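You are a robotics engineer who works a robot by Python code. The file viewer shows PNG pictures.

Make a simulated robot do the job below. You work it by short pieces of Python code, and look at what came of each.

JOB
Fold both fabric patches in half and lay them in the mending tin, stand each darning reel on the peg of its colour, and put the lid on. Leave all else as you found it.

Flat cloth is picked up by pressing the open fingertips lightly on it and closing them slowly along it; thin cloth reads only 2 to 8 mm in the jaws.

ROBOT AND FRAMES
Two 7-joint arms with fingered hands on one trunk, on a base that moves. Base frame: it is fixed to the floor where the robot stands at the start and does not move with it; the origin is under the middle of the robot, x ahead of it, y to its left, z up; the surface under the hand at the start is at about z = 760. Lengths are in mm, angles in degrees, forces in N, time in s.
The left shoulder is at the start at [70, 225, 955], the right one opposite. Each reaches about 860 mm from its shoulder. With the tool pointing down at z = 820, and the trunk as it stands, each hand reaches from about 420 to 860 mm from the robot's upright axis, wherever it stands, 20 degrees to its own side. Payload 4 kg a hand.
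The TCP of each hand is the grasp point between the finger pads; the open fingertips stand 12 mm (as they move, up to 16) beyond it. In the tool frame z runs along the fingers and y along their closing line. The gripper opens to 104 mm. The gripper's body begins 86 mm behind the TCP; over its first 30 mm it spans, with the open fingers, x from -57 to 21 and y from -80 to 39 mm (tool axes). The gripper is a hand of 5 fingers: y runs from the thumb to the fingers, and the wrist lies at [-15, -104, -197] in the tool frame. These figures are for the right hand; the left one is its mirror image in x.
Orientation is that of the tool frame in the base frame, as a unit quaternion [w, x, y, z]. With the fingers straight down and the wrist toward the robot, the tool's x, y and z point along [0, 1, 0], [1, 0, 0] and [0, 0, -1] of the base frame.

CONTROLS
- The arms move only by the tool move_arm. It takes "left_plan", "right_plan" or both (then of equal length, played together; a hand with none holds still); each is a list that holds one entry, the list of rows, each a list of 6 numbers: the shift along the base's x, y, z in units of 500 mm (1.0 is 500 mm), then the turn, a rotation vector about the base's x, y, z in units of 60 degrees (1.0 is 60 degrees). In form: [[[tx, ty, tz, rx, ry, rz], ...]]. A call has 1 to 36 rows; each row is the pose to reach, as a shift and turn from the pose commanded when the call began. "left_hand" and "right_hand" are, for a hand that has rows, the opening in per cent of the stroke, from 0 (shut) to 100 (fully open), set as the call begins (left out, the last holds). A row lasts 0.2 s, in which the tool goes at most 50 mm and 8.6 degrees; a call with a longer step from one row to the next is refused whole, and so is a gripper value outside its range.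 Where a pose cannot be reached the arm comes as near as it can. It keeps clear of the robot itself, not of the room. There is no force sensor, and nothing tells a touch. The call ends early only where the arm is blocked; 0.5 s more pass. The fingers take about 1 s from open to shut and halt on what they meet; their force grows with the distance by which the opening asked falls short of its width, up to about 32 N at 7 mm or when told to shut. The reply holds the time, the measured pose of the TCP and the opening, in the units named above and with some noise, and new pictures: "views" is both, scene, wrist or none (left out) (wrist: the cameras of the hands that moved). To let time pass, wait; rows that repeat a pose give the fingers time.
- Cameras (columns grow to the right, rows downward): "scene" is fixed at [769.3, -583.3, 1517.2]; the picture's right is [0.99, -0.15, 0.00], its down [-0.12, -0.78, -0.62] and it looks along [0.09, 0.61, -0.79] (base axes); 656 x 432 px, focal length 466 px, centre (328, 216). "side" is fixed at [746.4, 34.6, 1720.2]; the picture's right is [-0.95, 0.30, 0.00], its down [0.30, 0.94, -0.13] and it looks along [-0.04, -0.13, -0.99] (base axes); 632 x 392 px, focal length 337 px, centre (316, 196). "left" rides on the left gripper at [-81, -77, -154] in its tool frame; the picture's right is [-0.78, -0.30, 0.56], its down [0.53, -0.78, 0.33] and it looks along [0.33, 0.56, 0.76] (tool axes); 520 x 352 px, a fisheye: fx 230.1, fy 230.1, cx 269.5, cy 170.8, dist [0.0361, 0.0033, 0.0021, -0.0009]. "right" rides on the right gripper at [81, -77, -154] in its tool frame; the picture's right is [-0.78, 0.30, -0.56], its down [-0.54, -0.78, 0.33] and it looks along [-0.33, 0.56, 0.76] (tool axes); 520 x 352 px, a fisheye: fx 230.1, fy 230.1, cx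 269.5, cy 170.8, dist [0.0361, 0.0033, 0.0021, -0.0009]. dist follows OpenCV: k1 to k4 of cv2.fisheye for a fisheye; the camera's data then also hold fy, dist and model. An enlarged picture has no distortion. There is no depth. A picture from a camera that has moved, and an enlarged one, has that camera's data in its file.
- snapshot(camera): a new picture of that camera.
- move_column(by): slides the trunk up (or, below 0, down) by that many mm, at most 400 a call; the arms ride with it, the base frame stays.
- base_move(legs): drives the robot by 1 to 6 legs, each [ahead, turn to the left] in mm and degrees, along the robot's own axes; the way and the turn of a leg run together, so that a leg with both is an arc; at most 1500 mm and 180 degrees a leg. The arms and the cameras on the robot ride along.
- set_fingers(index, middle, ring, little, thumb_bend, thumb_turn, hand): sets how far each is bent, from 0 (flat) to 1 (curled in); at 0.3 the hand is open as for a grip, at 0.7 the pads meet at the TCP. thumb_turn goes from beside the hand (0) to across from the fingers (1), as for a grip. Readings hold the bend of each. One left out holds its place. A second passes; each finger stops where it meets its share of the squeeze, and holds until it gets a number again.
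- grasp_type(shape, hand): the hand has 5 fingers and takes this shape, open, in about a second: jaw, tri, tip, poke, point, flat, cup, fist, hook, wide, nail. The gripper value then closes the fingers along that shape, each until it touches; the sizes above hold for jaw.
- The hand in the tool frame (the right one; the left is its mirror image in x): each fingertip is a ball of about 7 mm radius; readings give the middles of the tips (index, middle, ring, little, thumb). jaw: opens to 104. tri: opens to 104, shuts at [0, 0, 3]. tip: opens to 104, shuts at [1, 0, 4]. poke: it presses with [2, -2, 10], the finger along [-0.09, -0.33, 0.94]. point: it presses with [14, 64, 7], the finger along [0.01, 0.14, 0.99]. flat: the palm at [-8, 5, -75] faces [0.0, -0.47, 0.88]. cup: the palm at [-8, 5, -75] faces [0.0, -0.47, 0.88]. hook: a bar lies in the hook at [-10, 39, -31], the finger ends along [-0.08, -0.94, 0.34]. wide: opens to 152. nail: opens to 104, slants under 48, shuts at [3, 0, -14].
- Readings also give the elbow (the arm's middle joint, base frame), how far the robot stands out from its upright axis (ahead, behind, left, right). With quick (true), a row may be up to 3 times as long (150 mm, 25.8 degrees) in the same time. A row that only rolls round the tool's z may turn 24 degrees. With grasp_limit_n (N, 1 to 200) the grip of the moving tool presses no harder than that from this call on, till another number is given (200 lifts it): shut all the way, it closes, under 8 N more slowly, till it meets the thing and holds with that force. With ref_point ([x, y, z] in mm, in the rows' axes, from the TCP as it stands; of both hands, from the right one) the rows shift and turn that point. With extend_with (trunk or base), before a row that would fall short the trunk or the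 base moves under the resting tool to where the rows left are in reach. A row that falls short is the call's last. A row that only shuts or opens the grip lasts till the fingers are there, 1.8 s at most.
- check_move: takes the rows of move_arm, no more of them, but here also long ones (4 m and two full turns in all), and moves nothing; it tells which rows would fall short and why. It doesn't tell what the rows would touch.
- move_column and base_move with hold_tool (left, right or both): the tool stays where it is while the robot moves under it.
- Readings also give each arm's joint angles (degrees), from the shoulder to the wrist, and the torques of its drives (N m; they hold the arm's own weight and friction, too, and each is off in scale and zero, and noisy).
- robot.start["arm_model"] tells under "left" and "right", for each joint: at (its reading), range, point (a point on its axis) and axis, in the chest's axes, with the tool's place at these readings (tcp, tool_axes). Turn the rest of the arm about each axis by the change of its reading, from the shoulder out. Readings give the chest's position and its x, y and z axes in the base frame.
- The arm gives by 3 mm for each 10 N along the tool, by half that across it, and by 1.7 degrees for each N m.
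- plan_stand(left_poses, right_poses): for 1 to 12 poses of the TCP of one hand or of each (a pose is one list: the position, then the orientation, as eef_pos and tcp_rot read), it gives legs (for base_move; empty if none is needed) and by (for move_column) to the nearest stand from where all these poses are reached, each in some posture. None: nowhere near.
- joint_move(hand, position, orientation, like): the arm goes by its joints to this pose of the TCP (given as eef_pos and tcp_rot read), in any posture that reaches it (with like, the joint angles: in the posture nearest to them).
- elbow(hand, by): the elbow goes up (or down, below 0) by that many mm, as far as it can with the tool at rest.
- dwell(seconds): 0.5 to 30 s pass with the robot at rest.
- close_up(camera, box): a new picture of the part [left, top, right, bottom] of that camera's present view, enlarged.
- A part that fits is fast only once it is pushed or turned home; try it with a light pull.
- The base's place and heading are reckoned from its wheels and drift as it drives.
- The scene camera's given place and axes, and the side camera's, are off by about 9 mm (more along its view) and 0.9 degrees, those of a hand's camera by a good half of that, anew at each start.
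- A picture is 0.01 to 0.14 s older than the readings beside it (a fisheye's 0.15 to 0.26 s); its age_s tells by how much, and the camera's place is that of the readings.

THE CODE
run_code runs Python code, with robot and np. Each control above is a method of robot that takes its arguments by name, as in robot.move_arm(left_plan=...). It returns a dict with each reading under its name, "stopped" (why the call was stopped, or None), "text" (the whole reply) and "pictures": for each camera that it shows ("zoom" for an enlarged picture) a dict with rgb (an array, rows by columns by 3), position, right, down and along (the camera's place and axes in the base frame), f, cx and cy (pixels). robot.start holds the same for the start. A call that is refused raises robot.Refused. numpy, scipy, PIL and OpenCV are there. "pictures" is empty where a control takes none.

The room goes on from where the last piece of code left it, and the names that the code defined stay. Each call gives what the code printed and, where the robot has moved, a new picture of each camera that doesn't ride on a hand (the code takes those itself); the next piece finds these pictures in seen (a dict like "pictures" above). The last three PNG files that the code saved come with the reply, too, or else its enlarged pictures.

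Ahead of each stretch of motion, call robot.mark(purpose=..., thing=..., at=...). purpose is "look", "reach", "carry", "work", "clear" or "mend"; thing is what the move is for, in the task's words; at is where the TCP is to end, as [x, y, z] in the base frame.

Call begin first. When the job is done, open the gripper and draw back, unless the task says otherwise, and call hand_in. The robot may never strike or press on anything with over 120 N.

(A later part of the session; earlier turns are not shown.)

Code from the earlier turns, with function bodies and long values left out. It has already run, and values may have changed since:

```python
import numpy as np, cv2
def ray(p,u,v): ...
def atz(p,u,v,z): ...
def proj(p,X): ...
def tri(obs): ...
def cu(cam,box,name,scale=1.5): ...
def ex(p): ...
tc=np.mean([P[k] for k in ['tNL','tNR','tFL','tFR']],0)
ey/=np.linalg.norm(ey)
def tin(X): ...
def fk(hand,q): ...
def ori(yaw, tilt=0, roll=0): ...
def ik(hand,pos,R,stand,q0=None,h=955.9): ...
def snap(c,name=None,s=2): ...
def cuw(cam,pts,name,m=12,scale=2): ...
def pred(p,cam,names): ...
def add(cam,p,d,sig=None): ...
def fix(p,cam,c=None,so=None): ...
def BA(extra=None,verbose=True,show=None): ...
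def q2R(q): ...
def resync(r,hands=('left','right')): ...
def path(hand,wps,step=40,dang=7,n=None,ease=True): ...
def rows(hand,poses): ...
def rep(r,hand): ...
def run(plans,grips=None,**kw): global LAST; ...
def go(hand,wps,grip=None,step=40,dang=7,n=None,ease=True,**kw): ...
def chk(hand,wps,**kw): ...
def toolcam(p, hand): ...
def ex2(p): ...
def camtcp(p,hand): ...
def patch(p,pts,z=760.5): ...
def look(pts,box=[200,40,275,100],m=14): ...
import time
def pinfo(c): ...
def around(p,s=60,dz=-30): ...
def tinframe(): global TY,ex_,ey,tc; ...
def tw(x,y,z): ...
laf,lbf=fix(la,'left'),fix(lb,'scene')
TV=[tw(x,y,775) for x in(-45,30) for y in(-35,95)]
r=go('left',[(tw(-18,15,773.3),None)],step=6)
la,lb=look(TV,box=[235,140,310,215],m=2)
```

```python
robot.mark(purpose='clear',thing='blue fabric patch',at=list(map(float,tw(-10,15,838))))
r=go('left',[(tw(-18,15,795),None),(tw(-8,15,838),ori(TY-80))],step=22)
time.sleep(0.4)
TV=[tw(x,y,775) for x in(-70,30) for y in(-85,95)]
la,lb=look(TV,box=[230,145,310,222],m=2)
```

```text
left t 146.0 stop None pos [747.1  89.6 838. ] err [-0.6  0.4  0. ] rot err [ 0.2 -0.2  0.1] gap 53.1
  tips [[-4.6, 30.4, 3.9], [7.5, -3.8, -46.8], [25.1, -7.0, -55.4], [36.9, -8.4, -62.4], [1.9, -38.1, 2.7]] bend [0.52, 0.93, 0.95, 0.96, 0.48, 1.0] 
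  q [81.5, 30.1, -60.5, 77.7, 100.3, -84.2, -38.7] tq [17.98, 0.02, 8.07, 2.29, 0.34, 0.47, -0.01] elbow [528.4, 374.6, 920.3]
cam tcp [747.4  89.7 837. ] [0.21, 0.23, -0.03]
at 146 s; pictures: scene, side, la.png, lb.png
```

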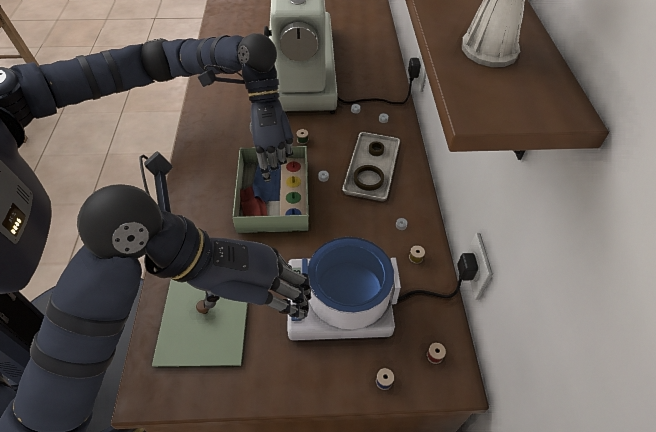

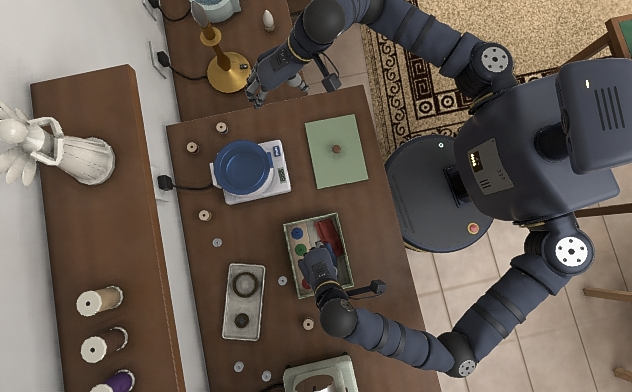

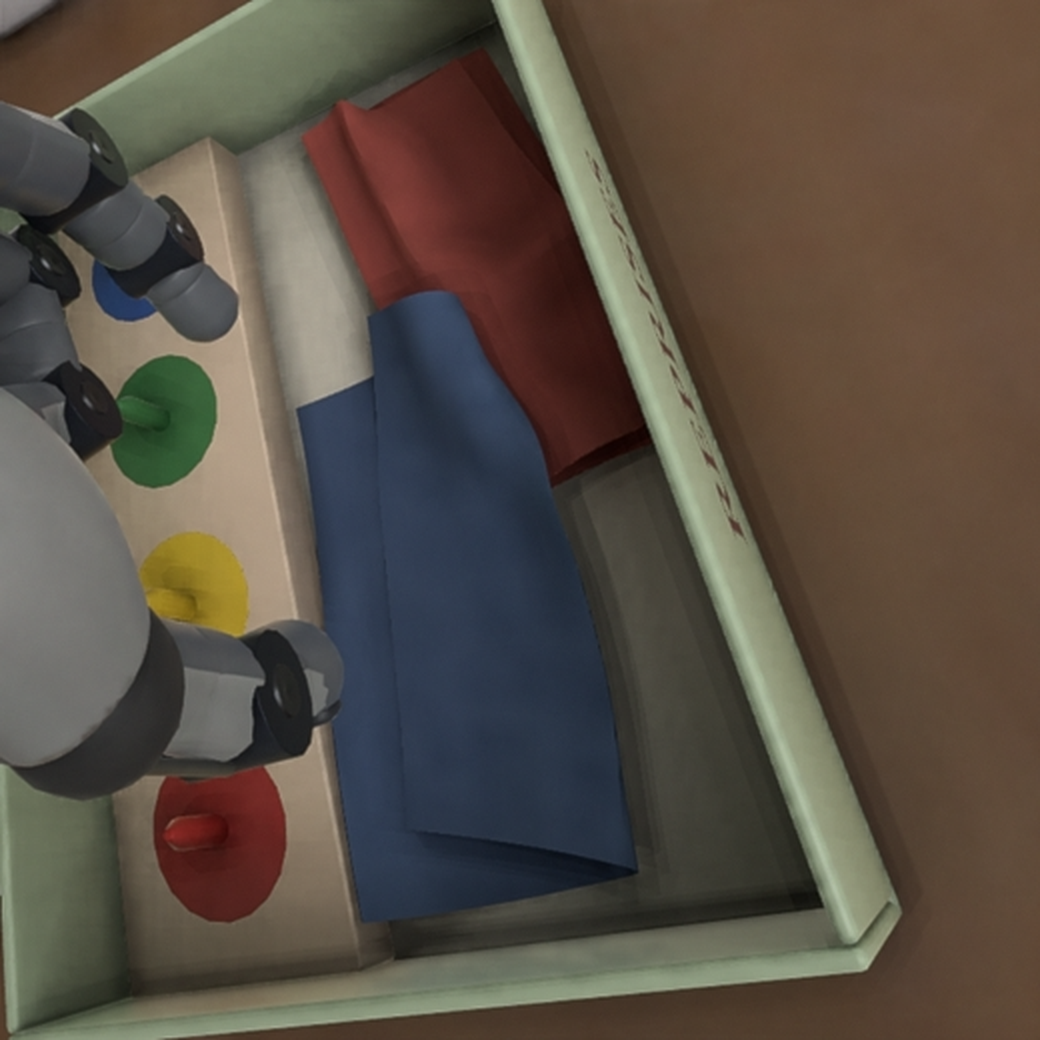

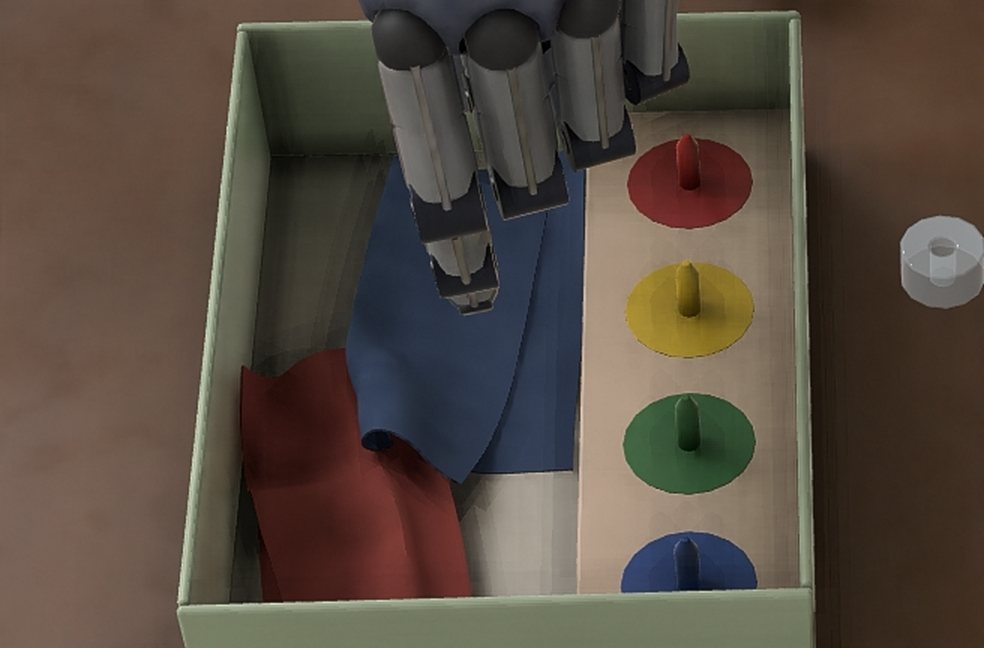

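```python
laf,lbf=fix(la,'left'),fix(lb,'scene')
for n,a,b in [('topR',(368,318),(459,484)),('botR',(297,409),(573,470)),('foldR',(458,296),(362,437))]:
    X,e=tri([(laf,*a),(lbf,*b)]);print(n,tin(X),e)
for n,(u,v),zs in [('topL',(407,829),(768,775)),('botL',(362,921),(770,778)),('foldL',(637,872),(766,)),('topmid',(387,600),(765,770)),('botmid',(325,630),(763,770))]:
    for z in zs: print(n,z,tin(atz(laf,u,v,z)),proj(lbf,atz(laf,u,v,z)))
lc=cu('scene',[250,165,290,208],'lc')
```

```text
topR [-15.  -29.2 772.2] [0.3, 0.3]
botR [ 12.9 -18.  763. ] [0.6, 0.6]
foldR [-39.6 -21.1 781.8] [0.9, 0.9]
topL 768 [  4.5  75.8 768. ] [545.1 196.3]
topL 775 [  1.1  75.8 775. ] [530.9 178.4]
botL 770 [ 17.2  90.  770. ] [592.4 152.7]
botL 778 [ 12.9  89.5 778. ] [574.7 133.5]
foldL 766 [-37.2  88.8 766. ] [394.4 170.5]
topmid 765 [ -0.9  31.9 765. ] [521.8 323.8]
topmid 770 [ -3.1  32.9 770. ] [512.1 308.6]
botmid 763 [ 16.5  34.1 763. ] [588.2 321.2]
botmid 770 [ 12.9  35.4 770. ] [572.9 300.2]
at 146 s; pictures: lc.png
```

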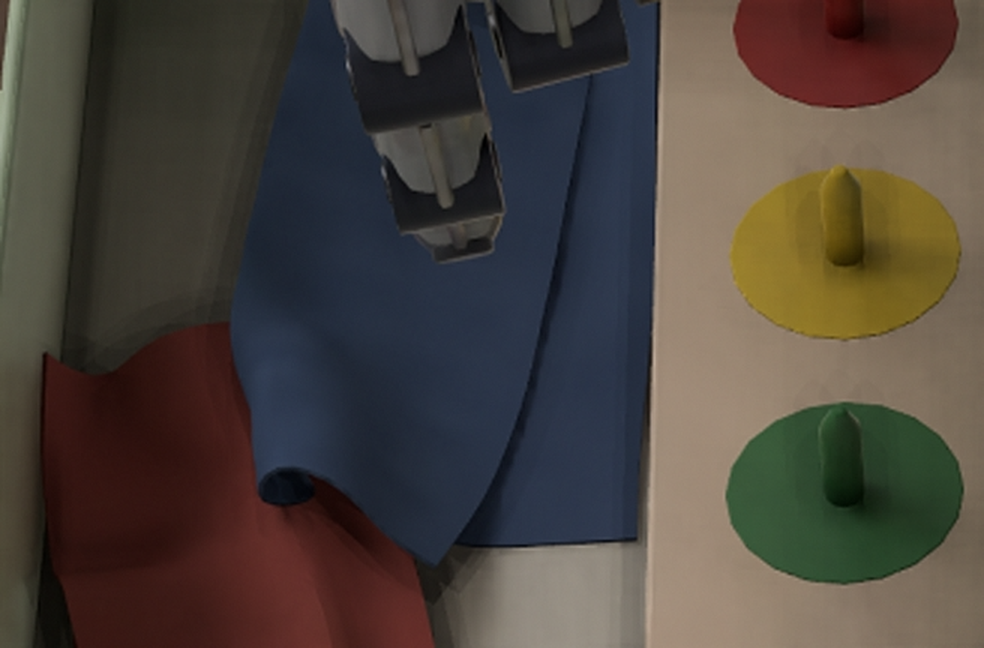

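```python
robot.mark(purpose='work',thing='blue fabric patch (square the top layer)',at=list(map(float,tw(3,31,774))))
r=go('left',[(tw(-17,18,805),ori(TY-85))],grip=0,step=10,grasp_limit_n=8)
r=go('left',[(tw(-18,18,774),ori(TY-85))],step=10)
time.sleep(0.2)
r=go('left',[(tw(2,30,774),None)],step=5)
time.sleep(0.4)
TV=[tw(x,y,775) for x in(-45,30) for y in(-35,95)]
la,lb=look(TV,box=[235,145,305,215],m=2)
```

```text
left t 147.5 stop None pos [739.6  95.9 803.7] err [ 0.6  2.9 -1.3] rot err [ 0.3 -0.2  0.1] gap 16.0
  tips [[-0.9, 11.3, 3.6], [7.5, -3.8, -46.8], [25.1, -7.0, -55.4], [36.9, -8.4, -62.4], [0.4, -20.1, 3.0]] bend [0.65, 0.93, 0.95, 0.96, 0.6, 1.0] 
  q [77.7, 31.0, -60.5, 78.6, 100.6, -84.0, -44.7] tq [17.6, 0.47, 8.23, 2.2, 0.48, 0.4, -0.01] elbow [521.4, 380.4, 898.2]
left t 148.9 stop None pos [739.1  93.7 774.5] err [1.1 0.6 0.5] rot err [ 0.2 -0.5  0.3] gap 0.1
  tips [[-1.6, 2.0, 2.9], [7.8, -4.3, -50.4], [24.5, -7.5, -57.9], [35.3, -8.6, -64.5], [1.0, -6.5, 3.1]] bend [0.7, 0.95, 0.97, 0.98, 0.7, 1.0] 
  q [74.5, 31.5, -60.9, 79.7, 99.1, -81.6, -45.9] tq [15.44, 1.08, 6.94, 2.82, 0.19, 0.22, 0.02] elbow [518.0, 380.3, 886.5]
left t 150.4 stop None pos [758.6 102.6 775.9] err [-0.4 -0.6  1.9] rot err [ 0.2 -0.2  0.3] gap 0.1
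  tips [[-2.1, 1.7, 4.5], [8.3, -3.3, -59.5], [25.2, -4.6, -65.1], [37.0, -6.4, -70.0], [-0.6, -6.1, 2.7]] bend [0.7, 1.0, 1.0, 1.0, 0.7, 1.0] 
  q [75.5, 29.6, -60.6, 73.1, 99.4, -83.3, -50.2] tq [17.1, 0.65, 6.89, 2.35, 0.05, 0.26, -0.1] elbow [523.8, 375.1, 888.5]
cam tcp [759.4 103.9 775.8] [0.17, 0.35, -0.21]
at 150 s; pictures: scene, side, la.png, lb.png
```

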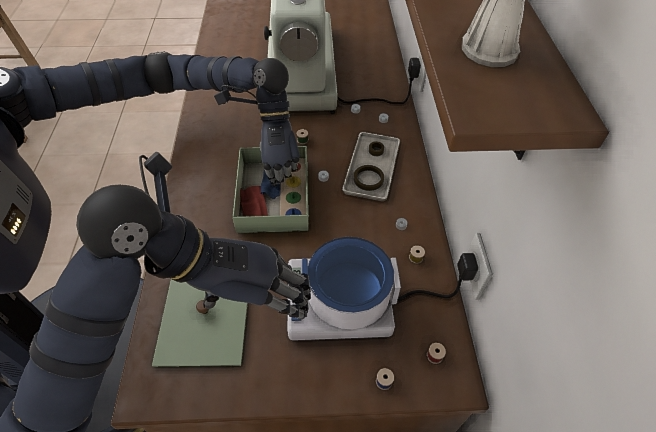

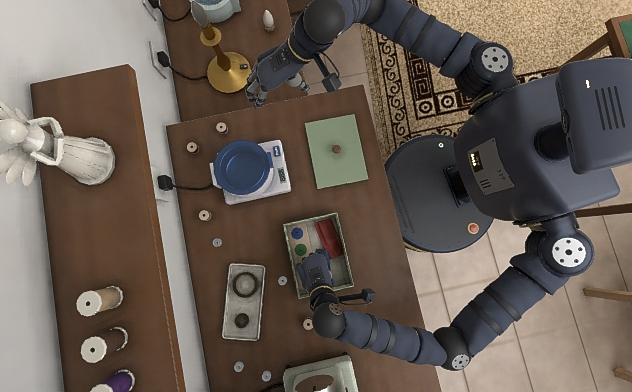

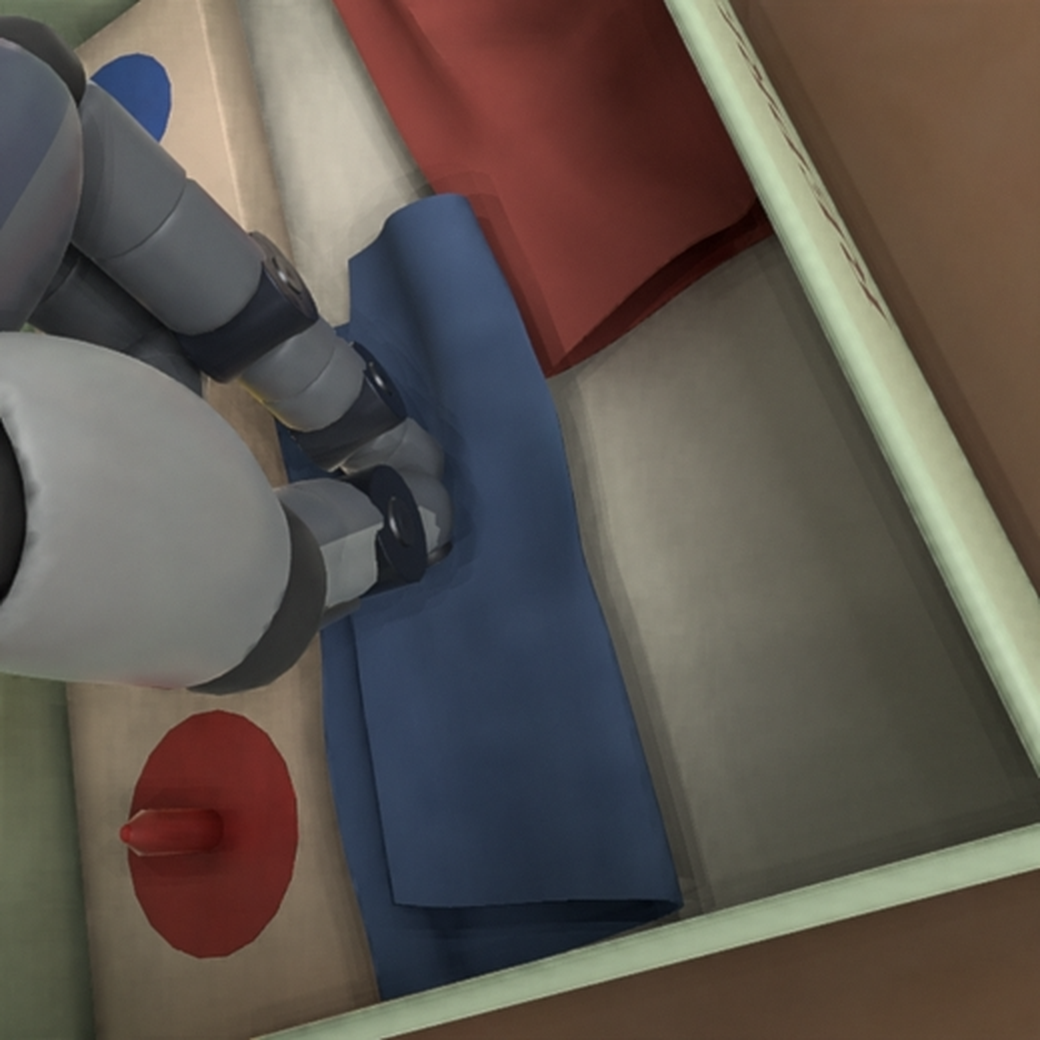

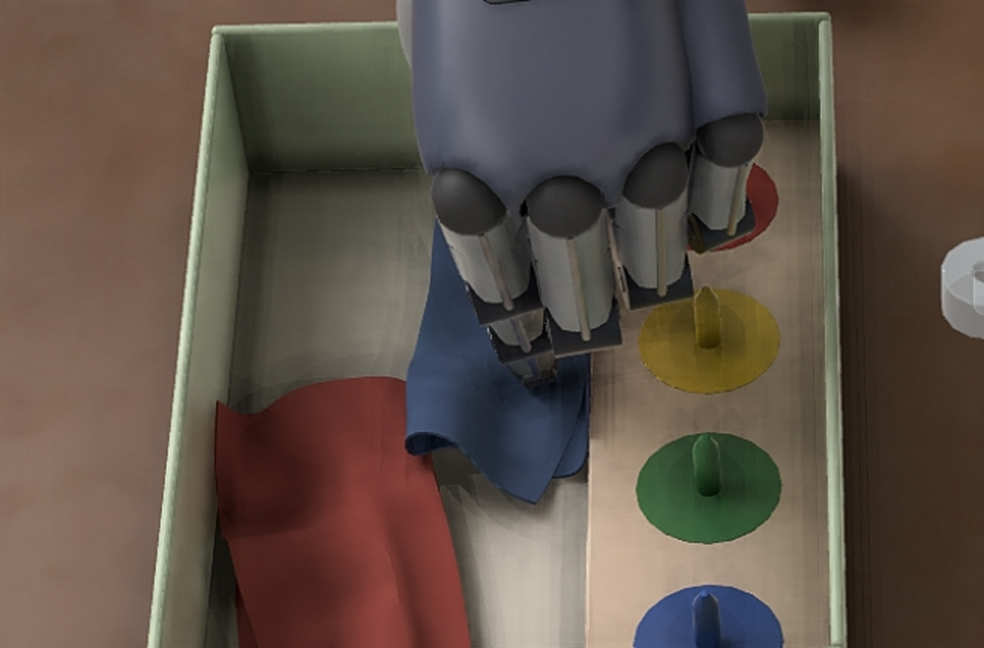

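```python
robot.mark(purpose='clear',thing='blue fabric patch',at=tw(2,30,812).tolist())
r=go('left',[(tw(2,30,812),None)],step=14)
a,b=look([tw(x,y,765) for x in(-70,30) for y in (-35,98)])
c=cuw('side',[tw(x,y,790) for x in(-75,75) for y in (-100,100)],'lc',m=6)
```

```text
left t 151.8 stop None pos [758.1 103.9 812.1] err [-0.9  0.7  0.1] rot err [ 0.2 -0.3  0.4] gap 0.1
  tips [[-2.1, 1.7, 4.5], [8.6, -4.1, -55.1], [25.5, -5.7, -61.9], [36.2, -7.2, -67.0], [1.9, -7.0, 2.7]] bend [0.7, 0.98, 0.99, 1.0, 0.7, 1.0] 
  q [79.6, 29.4, -60.4, 72.6, 101.3, -85.8, -48.3] tq [18.49, 0.11, 8.12, 2.26, 0.54, 0.3, -0.05] elbow [531.0, 374.6, 909.1]
cam tcp [757.4 105.1 812.3] [0.2, 0.18, -0.27]
at 154 s; pictures: scene, side, la.png, lb.png, lc.png
```

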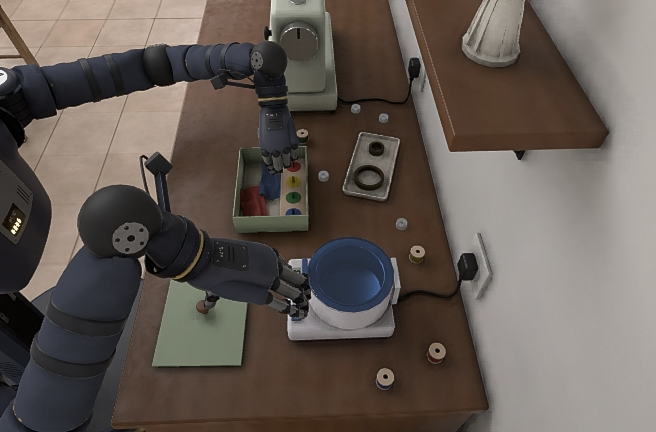

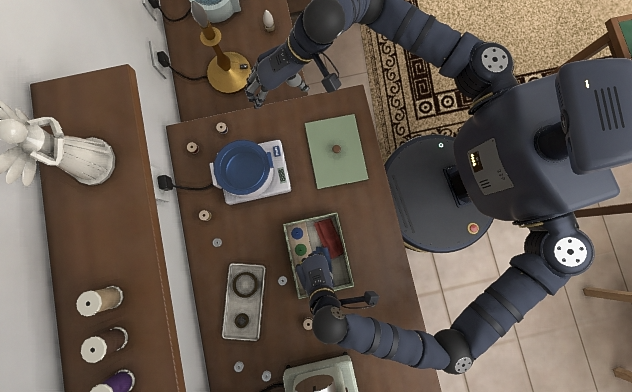

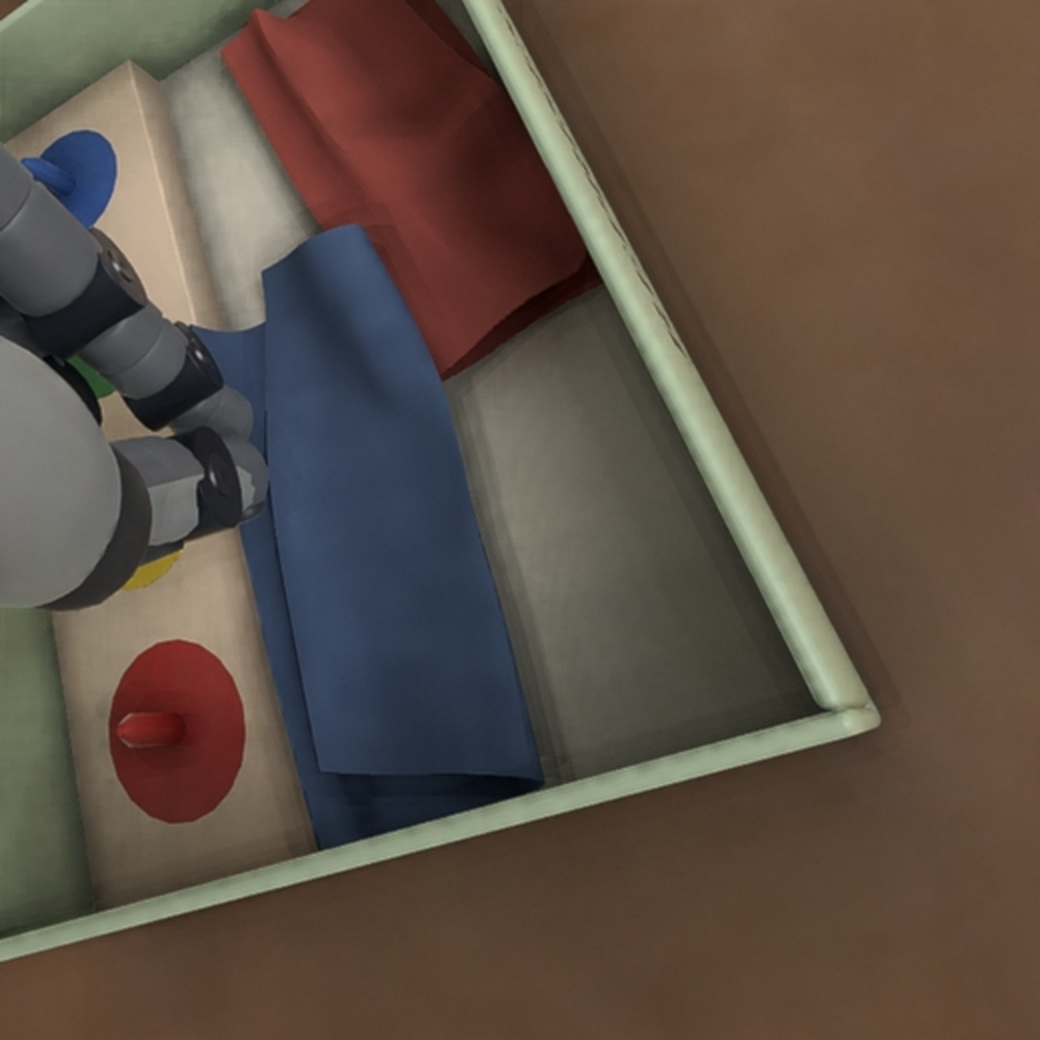

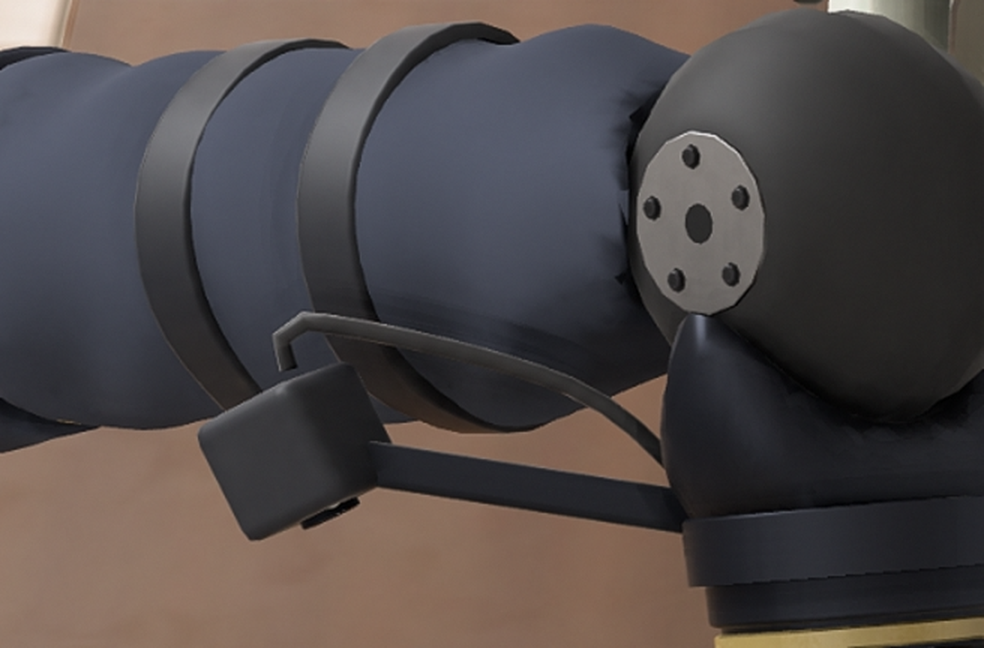

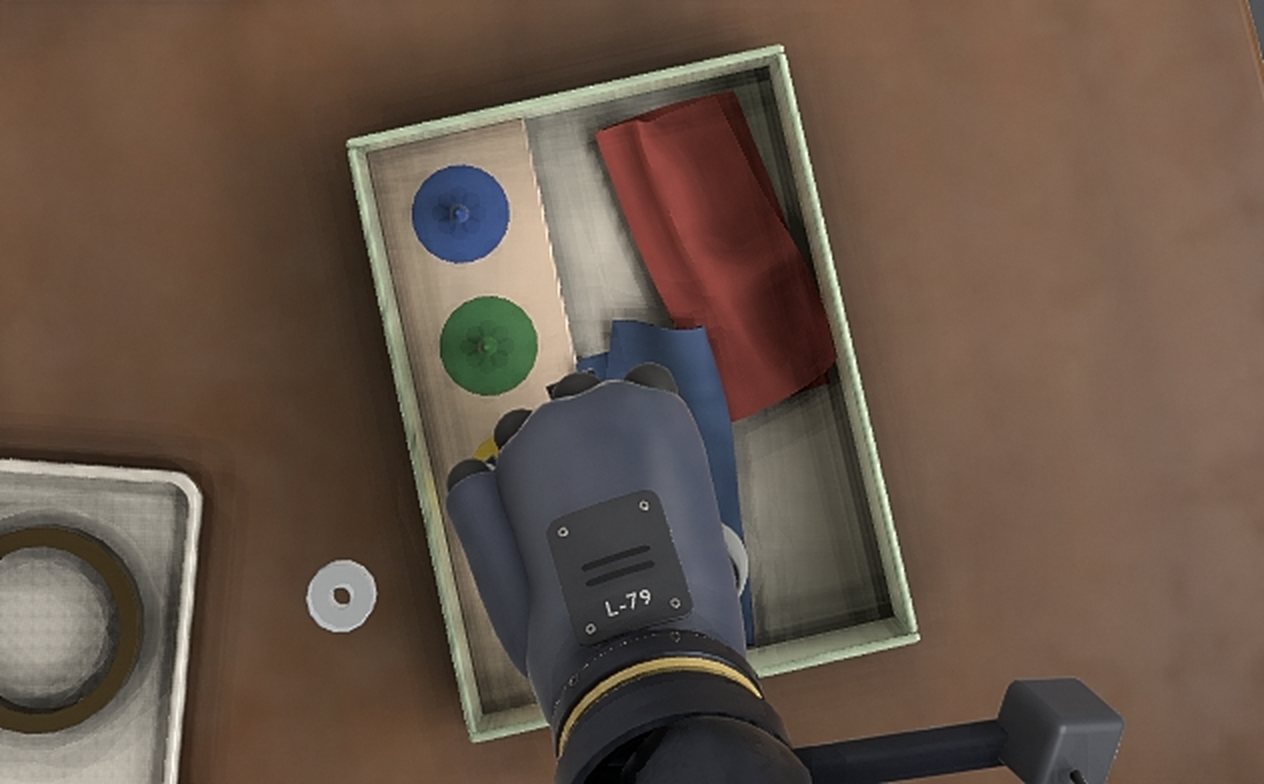

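```python
b=cuw('scene',[tw(x,y,z) for x in(-60,60) for y in (-50,98) for z in (762,790)],'lb',m=3)
a=cuw('left',[tw(x,y,765) for x in(-30,30) for y in (-25,98)],'la',m=8)
c=cuw('side',[tw(x,y,770) for x in(-45,45) for y in (-45,45)],'lc',m=4)
for p,cam in((a,'left'),(b,'scene'),(c,'side')):
    q=fix(p,cam);print(cam,q['position'],p['rgb'].shape);pred(p,cam,['dR','dY','dG','dB','tFL','tNL'])
```

```text
left [675.4 182.9 968.8] (1040, 1040, 3)
{'dR': [223.0, 748.0], 'dY': [167.0, 456.0], 'dG': [124.0, 219.0], 'dB': [86.0, 22.0], 'tFL': [-66.0, 1066.0], 'tNL': [1117.0, 736.0]}
scene [ 768.2 -604.  1542.4] (864, 1312, 3)
{'dR': [936.0, 207.0], 'dY': [937.0, 404.0], 'dG': [935.0, 612.0], 'dB': [936.0, 833.0], 'tFL': [1105.0, -61.0], 'tNL': [233.0, -41.0]}
side [ 749.9   37.3 1724. ] (784, 1264, 3)
{'dR': [462.0, 867.0], 'dY': [402.0, 587.0], 'dG': [345.0, 311.0], 'dB': [287.0, 38.0], 'tFL': [309.0, 1129.0], 'tNL': [1232.0, 916.0]}
at 157 s; pictures: lb.png, la.png, lc.png
```

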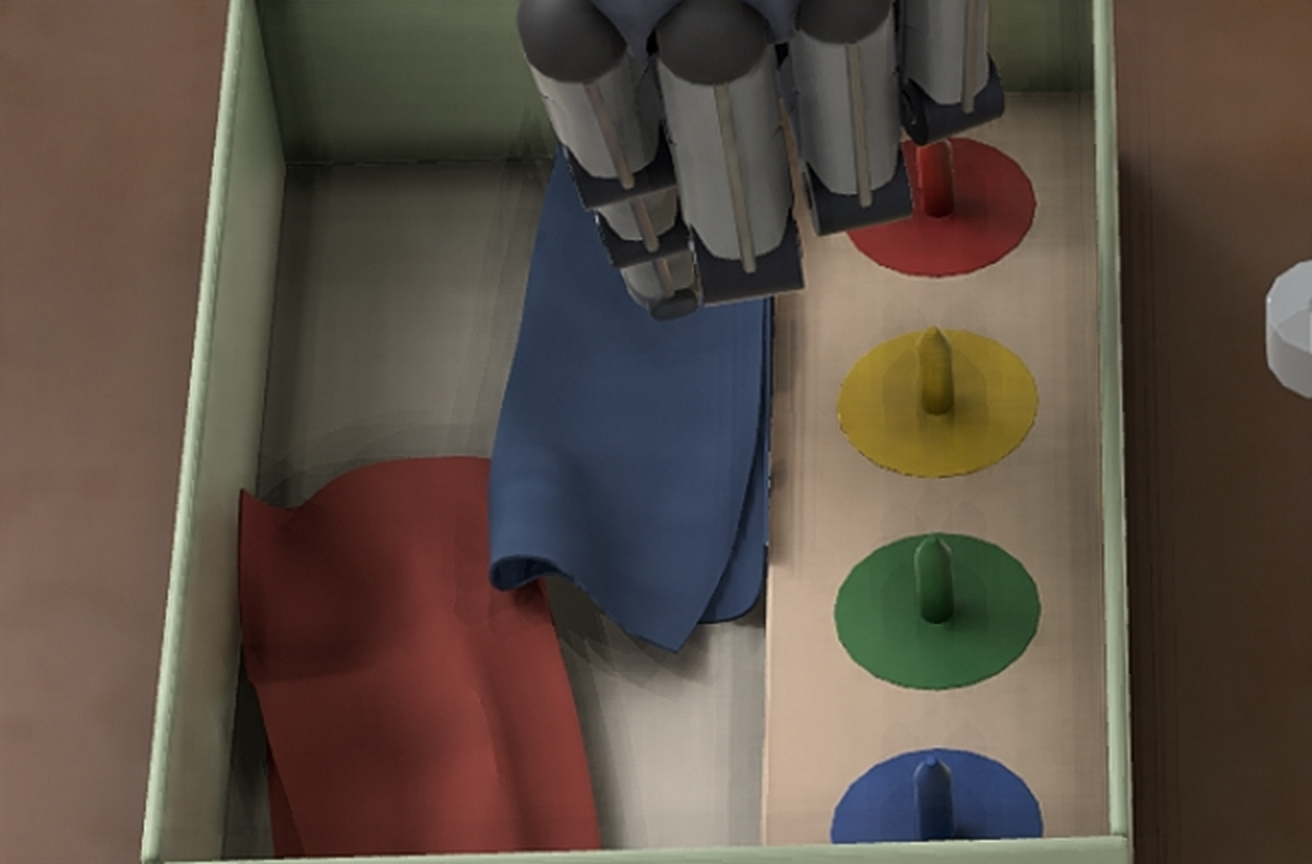

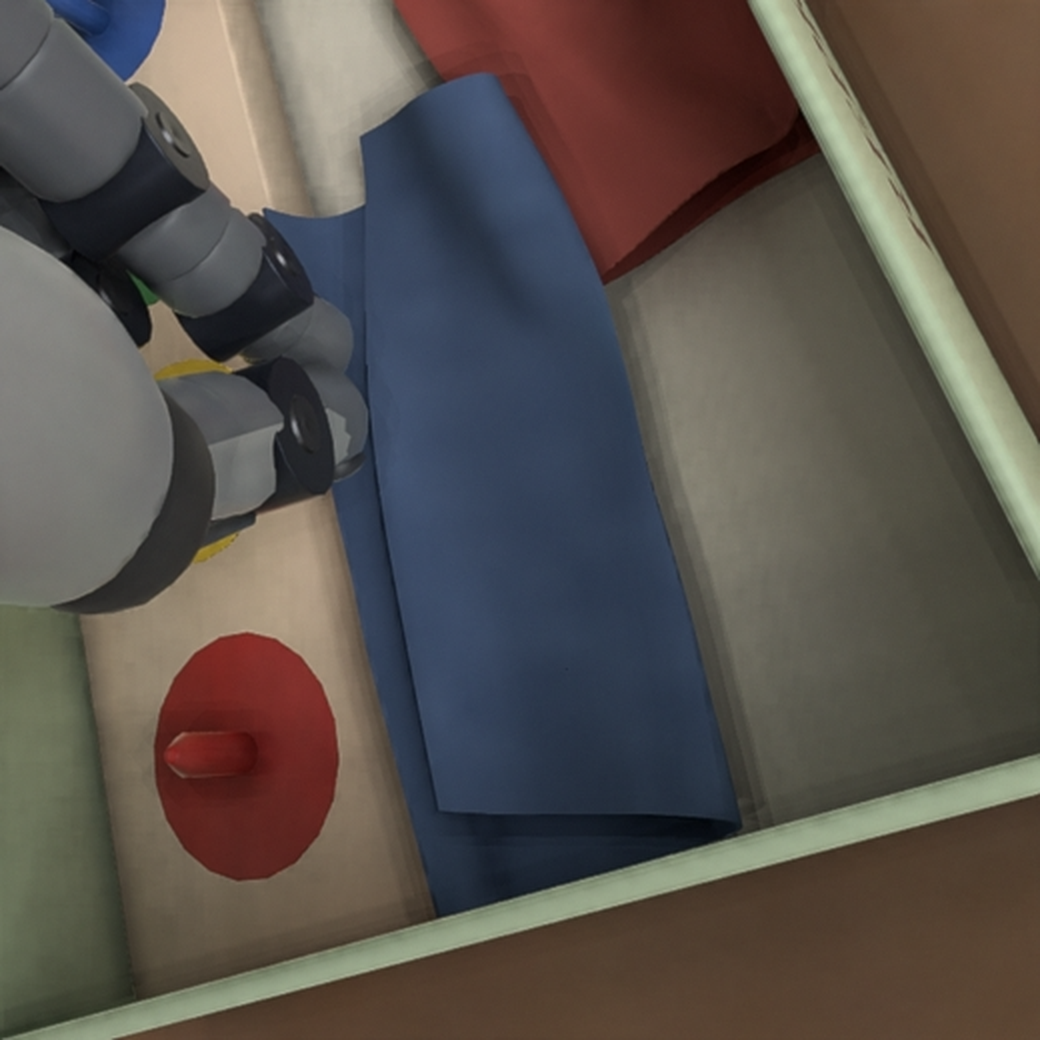

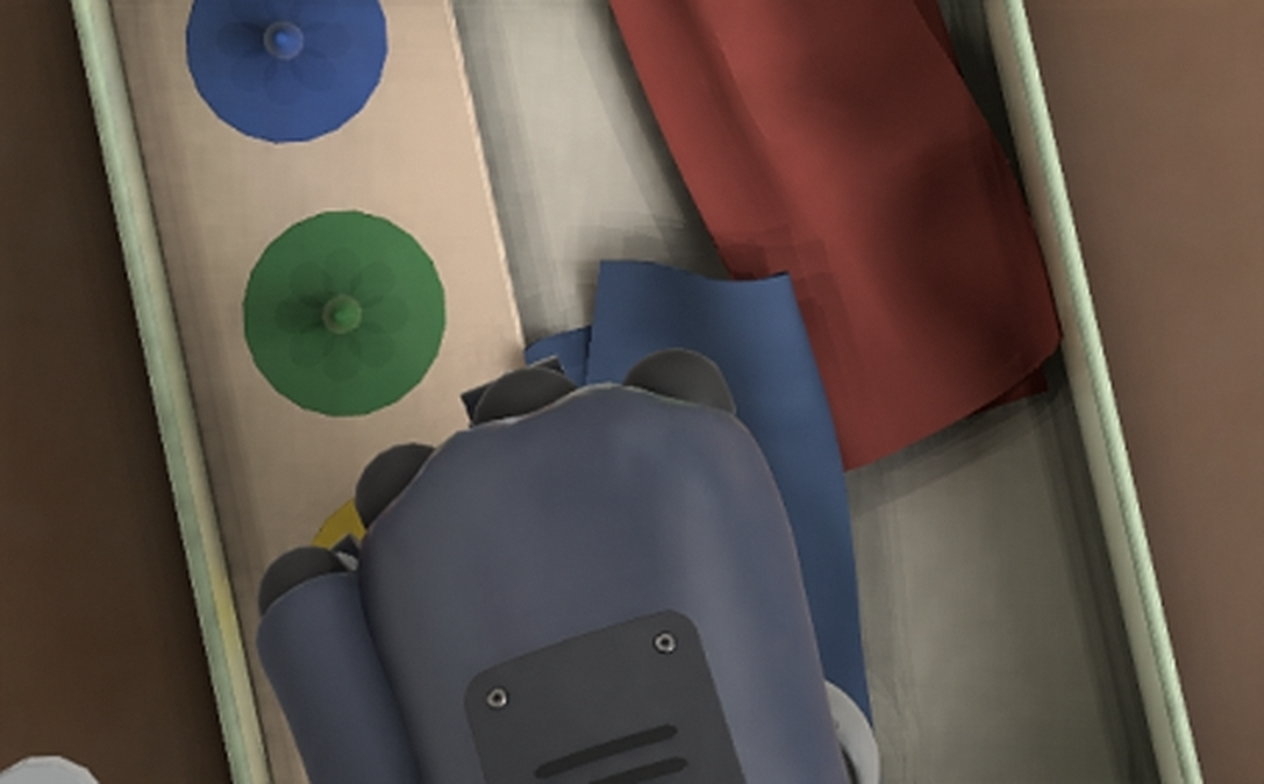

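```python
A,B,C=fix(a,'left'),fix(b,'scene'),fix(c,'side')
for n,ua,ub,uc in [('TR',(361,136),(679,652),(601,261)),('BR',(263,209),(769,545),(524,350)),('FR',(495,75),(492,575),(789,274))]:
    X,e=tri([(A,*ua),(B,*ub),(C,*uc)]);print(n,tin(X),e)
for z in (765,770,775,780):
    print(z,'TL',tin(atz(A,438,810,z)),'FL',tin(atz(A,738,826,z)),'Bedge',tin(atz(A,438,915,z)),tin(atz(A,335,490,z)),'Tedge',tin(atz(A,378,480,z)),'fold',tin(atz(A,650,470,z)))
```

```text
TR [  0.1 -21.5 766.9] [1.7, 1.3, 0.7]
BR [ 15.8 -10.1 780.1] [1.5, 1.3, 0.7]
FR [-30.1 -12.8 777.8] [1.8, 1.3, 0.7]
765 TL [ 18.4  84.5 765. ] FL [-23.6  96.6 765. ] Bedge [ 22.6  97.2 765. ] [ 22.  35. 765.] Tedge [ 13.9  36.3 765. ] fold [-29.3  50.7 765. ]
770 TL [ 15.8  84.9 770. ] FL [-25.2  96.8 770. ] Bedge [ 19.9  97.3 770. ] [ 19.3  36.6 770. ] Tedge [ 11.4  37.9 770. ] fold [-30.7  51.9 770. ]
775 TL [ 13.1  85.4 775. ] FL [-26.8  96.9 775. ] Bedge [ 17.1  97.4 775. ] [ 16.6  38.3 775. ] Tedge [  8.9  39.5 775. ] fold [-32.2  53.2 775. ]
780 TL [ 10.5  85.8 780. ] FL [-28.4  97.  780. ] Bedge [ 14.4  97.5 780. ] [ 13.9  39.9 780. ] Tedge [  6.3  41.1 780. ] fold [-33.7  54.4 780. ]
at 157 s; pictures: none, as the robot has not moved
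```

```python
for n,ub,uc in [('TR',(679,652),(601,261)),('BR',(769,545),(524,350)),('cross',(700,622),(590,326)),('FR',(492,575),(789,274))]:
    X,e=tri([(B,*ub),(C,*uc)]);print(n,tin(X),e)
print('top right edge',[tin(atz(C,u,v,768)) for u,v in[(650,263),(700,273),(740,281)]])
# knuckles
def aty(p,u,v,y):
    o,d=ray(p,u,v);t=(y-(o-tc)@ey)/(d@ey);return tin(o+d*t)
for n,uv in [('index tip',(672,316)),('mid',(803,288)),('ring',(912,215)),('little',(1000,112))]:
    print(n,[np.round(aty(B,*uv,y),0).tolist() for y in (0,10,20,30)])
Rr=ori(TY-85,0,12)
chk('left',[(tw(-5,-24,785),Rr),(tw(-5,-24,773),Rr),(tw(7,-24,773),Rr)])
```

```text
TR [  1.  -21.8 768.6] [0.3, 0.3]
BR [ 16.5 -10.6 782. ] [0.2, 0.2]
cross [  4.5 -11.7 764.3] [0.4, 0.4]
FR [-29.1 -13.2 779.2] [0.3, 0.3]
top right edge [array([ -7.3, -19.8, 768. ]), array([-15.1, -16.3, 768. ]), array([-21.4, -13.6, 768. ])]
index tip [[4.0, 0.0, 826.0], [3.0, 10.0, 816.0], [2.0, 20.0, 805.0], [1.0, 30.0, 794.0]]
mid [[25.0, 0.0, 832.0], [24.0, 10.0, 821.0], [24.0, 20.0, 811.0], [23.0, 30.0, 800.0]]
ring [[43.0, 0.0, 848.0], [43.0, 10.0, 838.0], [42.0, 20.0, 827.0], [42.0, 30.0, 817.0]]
little [[58.0, 0.0, 870.0], [58.0, 10.0, 860.0], [57.0, 20.0, 850.0], [57.0, 30.0, 840.0]]
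every row is in reach
left fingertips at the last pose, as now bent (base frame): [[758.0, 48.0, 768.0], [758.0, 54.0, 822.0], [772.0, 56.0, 833.0], [782.0, 57.0, 841.0], [761.0, 58.0, 769.0]]
at 159 s; pictures: scene, side
```

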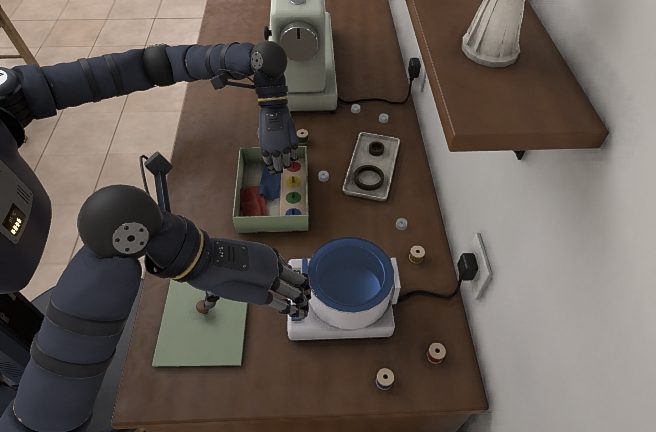

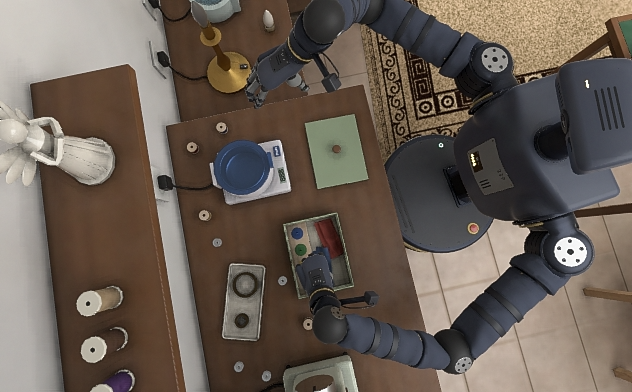

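```python
robot.mark(purpose='mend',thing='blue fabric patch',at=tw(7,-23,773).tolist())
r=go('left',[(tw(-4,-15,800),Rr),(tw(-5,-24,785),Rr),(tw(-5,-24,773),Rr)],step=20)
a=cuw('left',[tw(x,y,765) for x in(-35,30) for y in (-45,30)],'la',m=8)
c=cuw('side',[tw(x,y,770) for x in(-45,45) for y in (-45,45)],'lc',m=4)
b=cuw('scene',[tw(x,y,z) for x in(-60,60) for y in (-50,60) for z in (762,790)],'lb',m=3)
```

```text
left t 160.9 stop None pos [746.5  50.5 775.1] err [-0.5  0.5  2.1] rot err [-0.1 -0.2 -0.1] gap 0.1
  tips [[-3.0, -1.0, 3.3], [9.7, -4.0, -50.0], [24.2, -6.8, -58.8], [35.8, -8.1, -63.4], [2.3, -8.5, 4.0]] bend [0.71, 0.94, 0.97, 0.98, 0.7, 1.0] 
  q [73.7, 30.1, -62.4, 87.6, 89.4, -72.2, -42.8] tq [14.66, 0.83, 6.36, 1.75, -0.38, 0.29, -0.07] elbow [521.5, 378.9, 881.2]
at 161 s; pictures: scene, side, la.png, lc.png, lb.png
```

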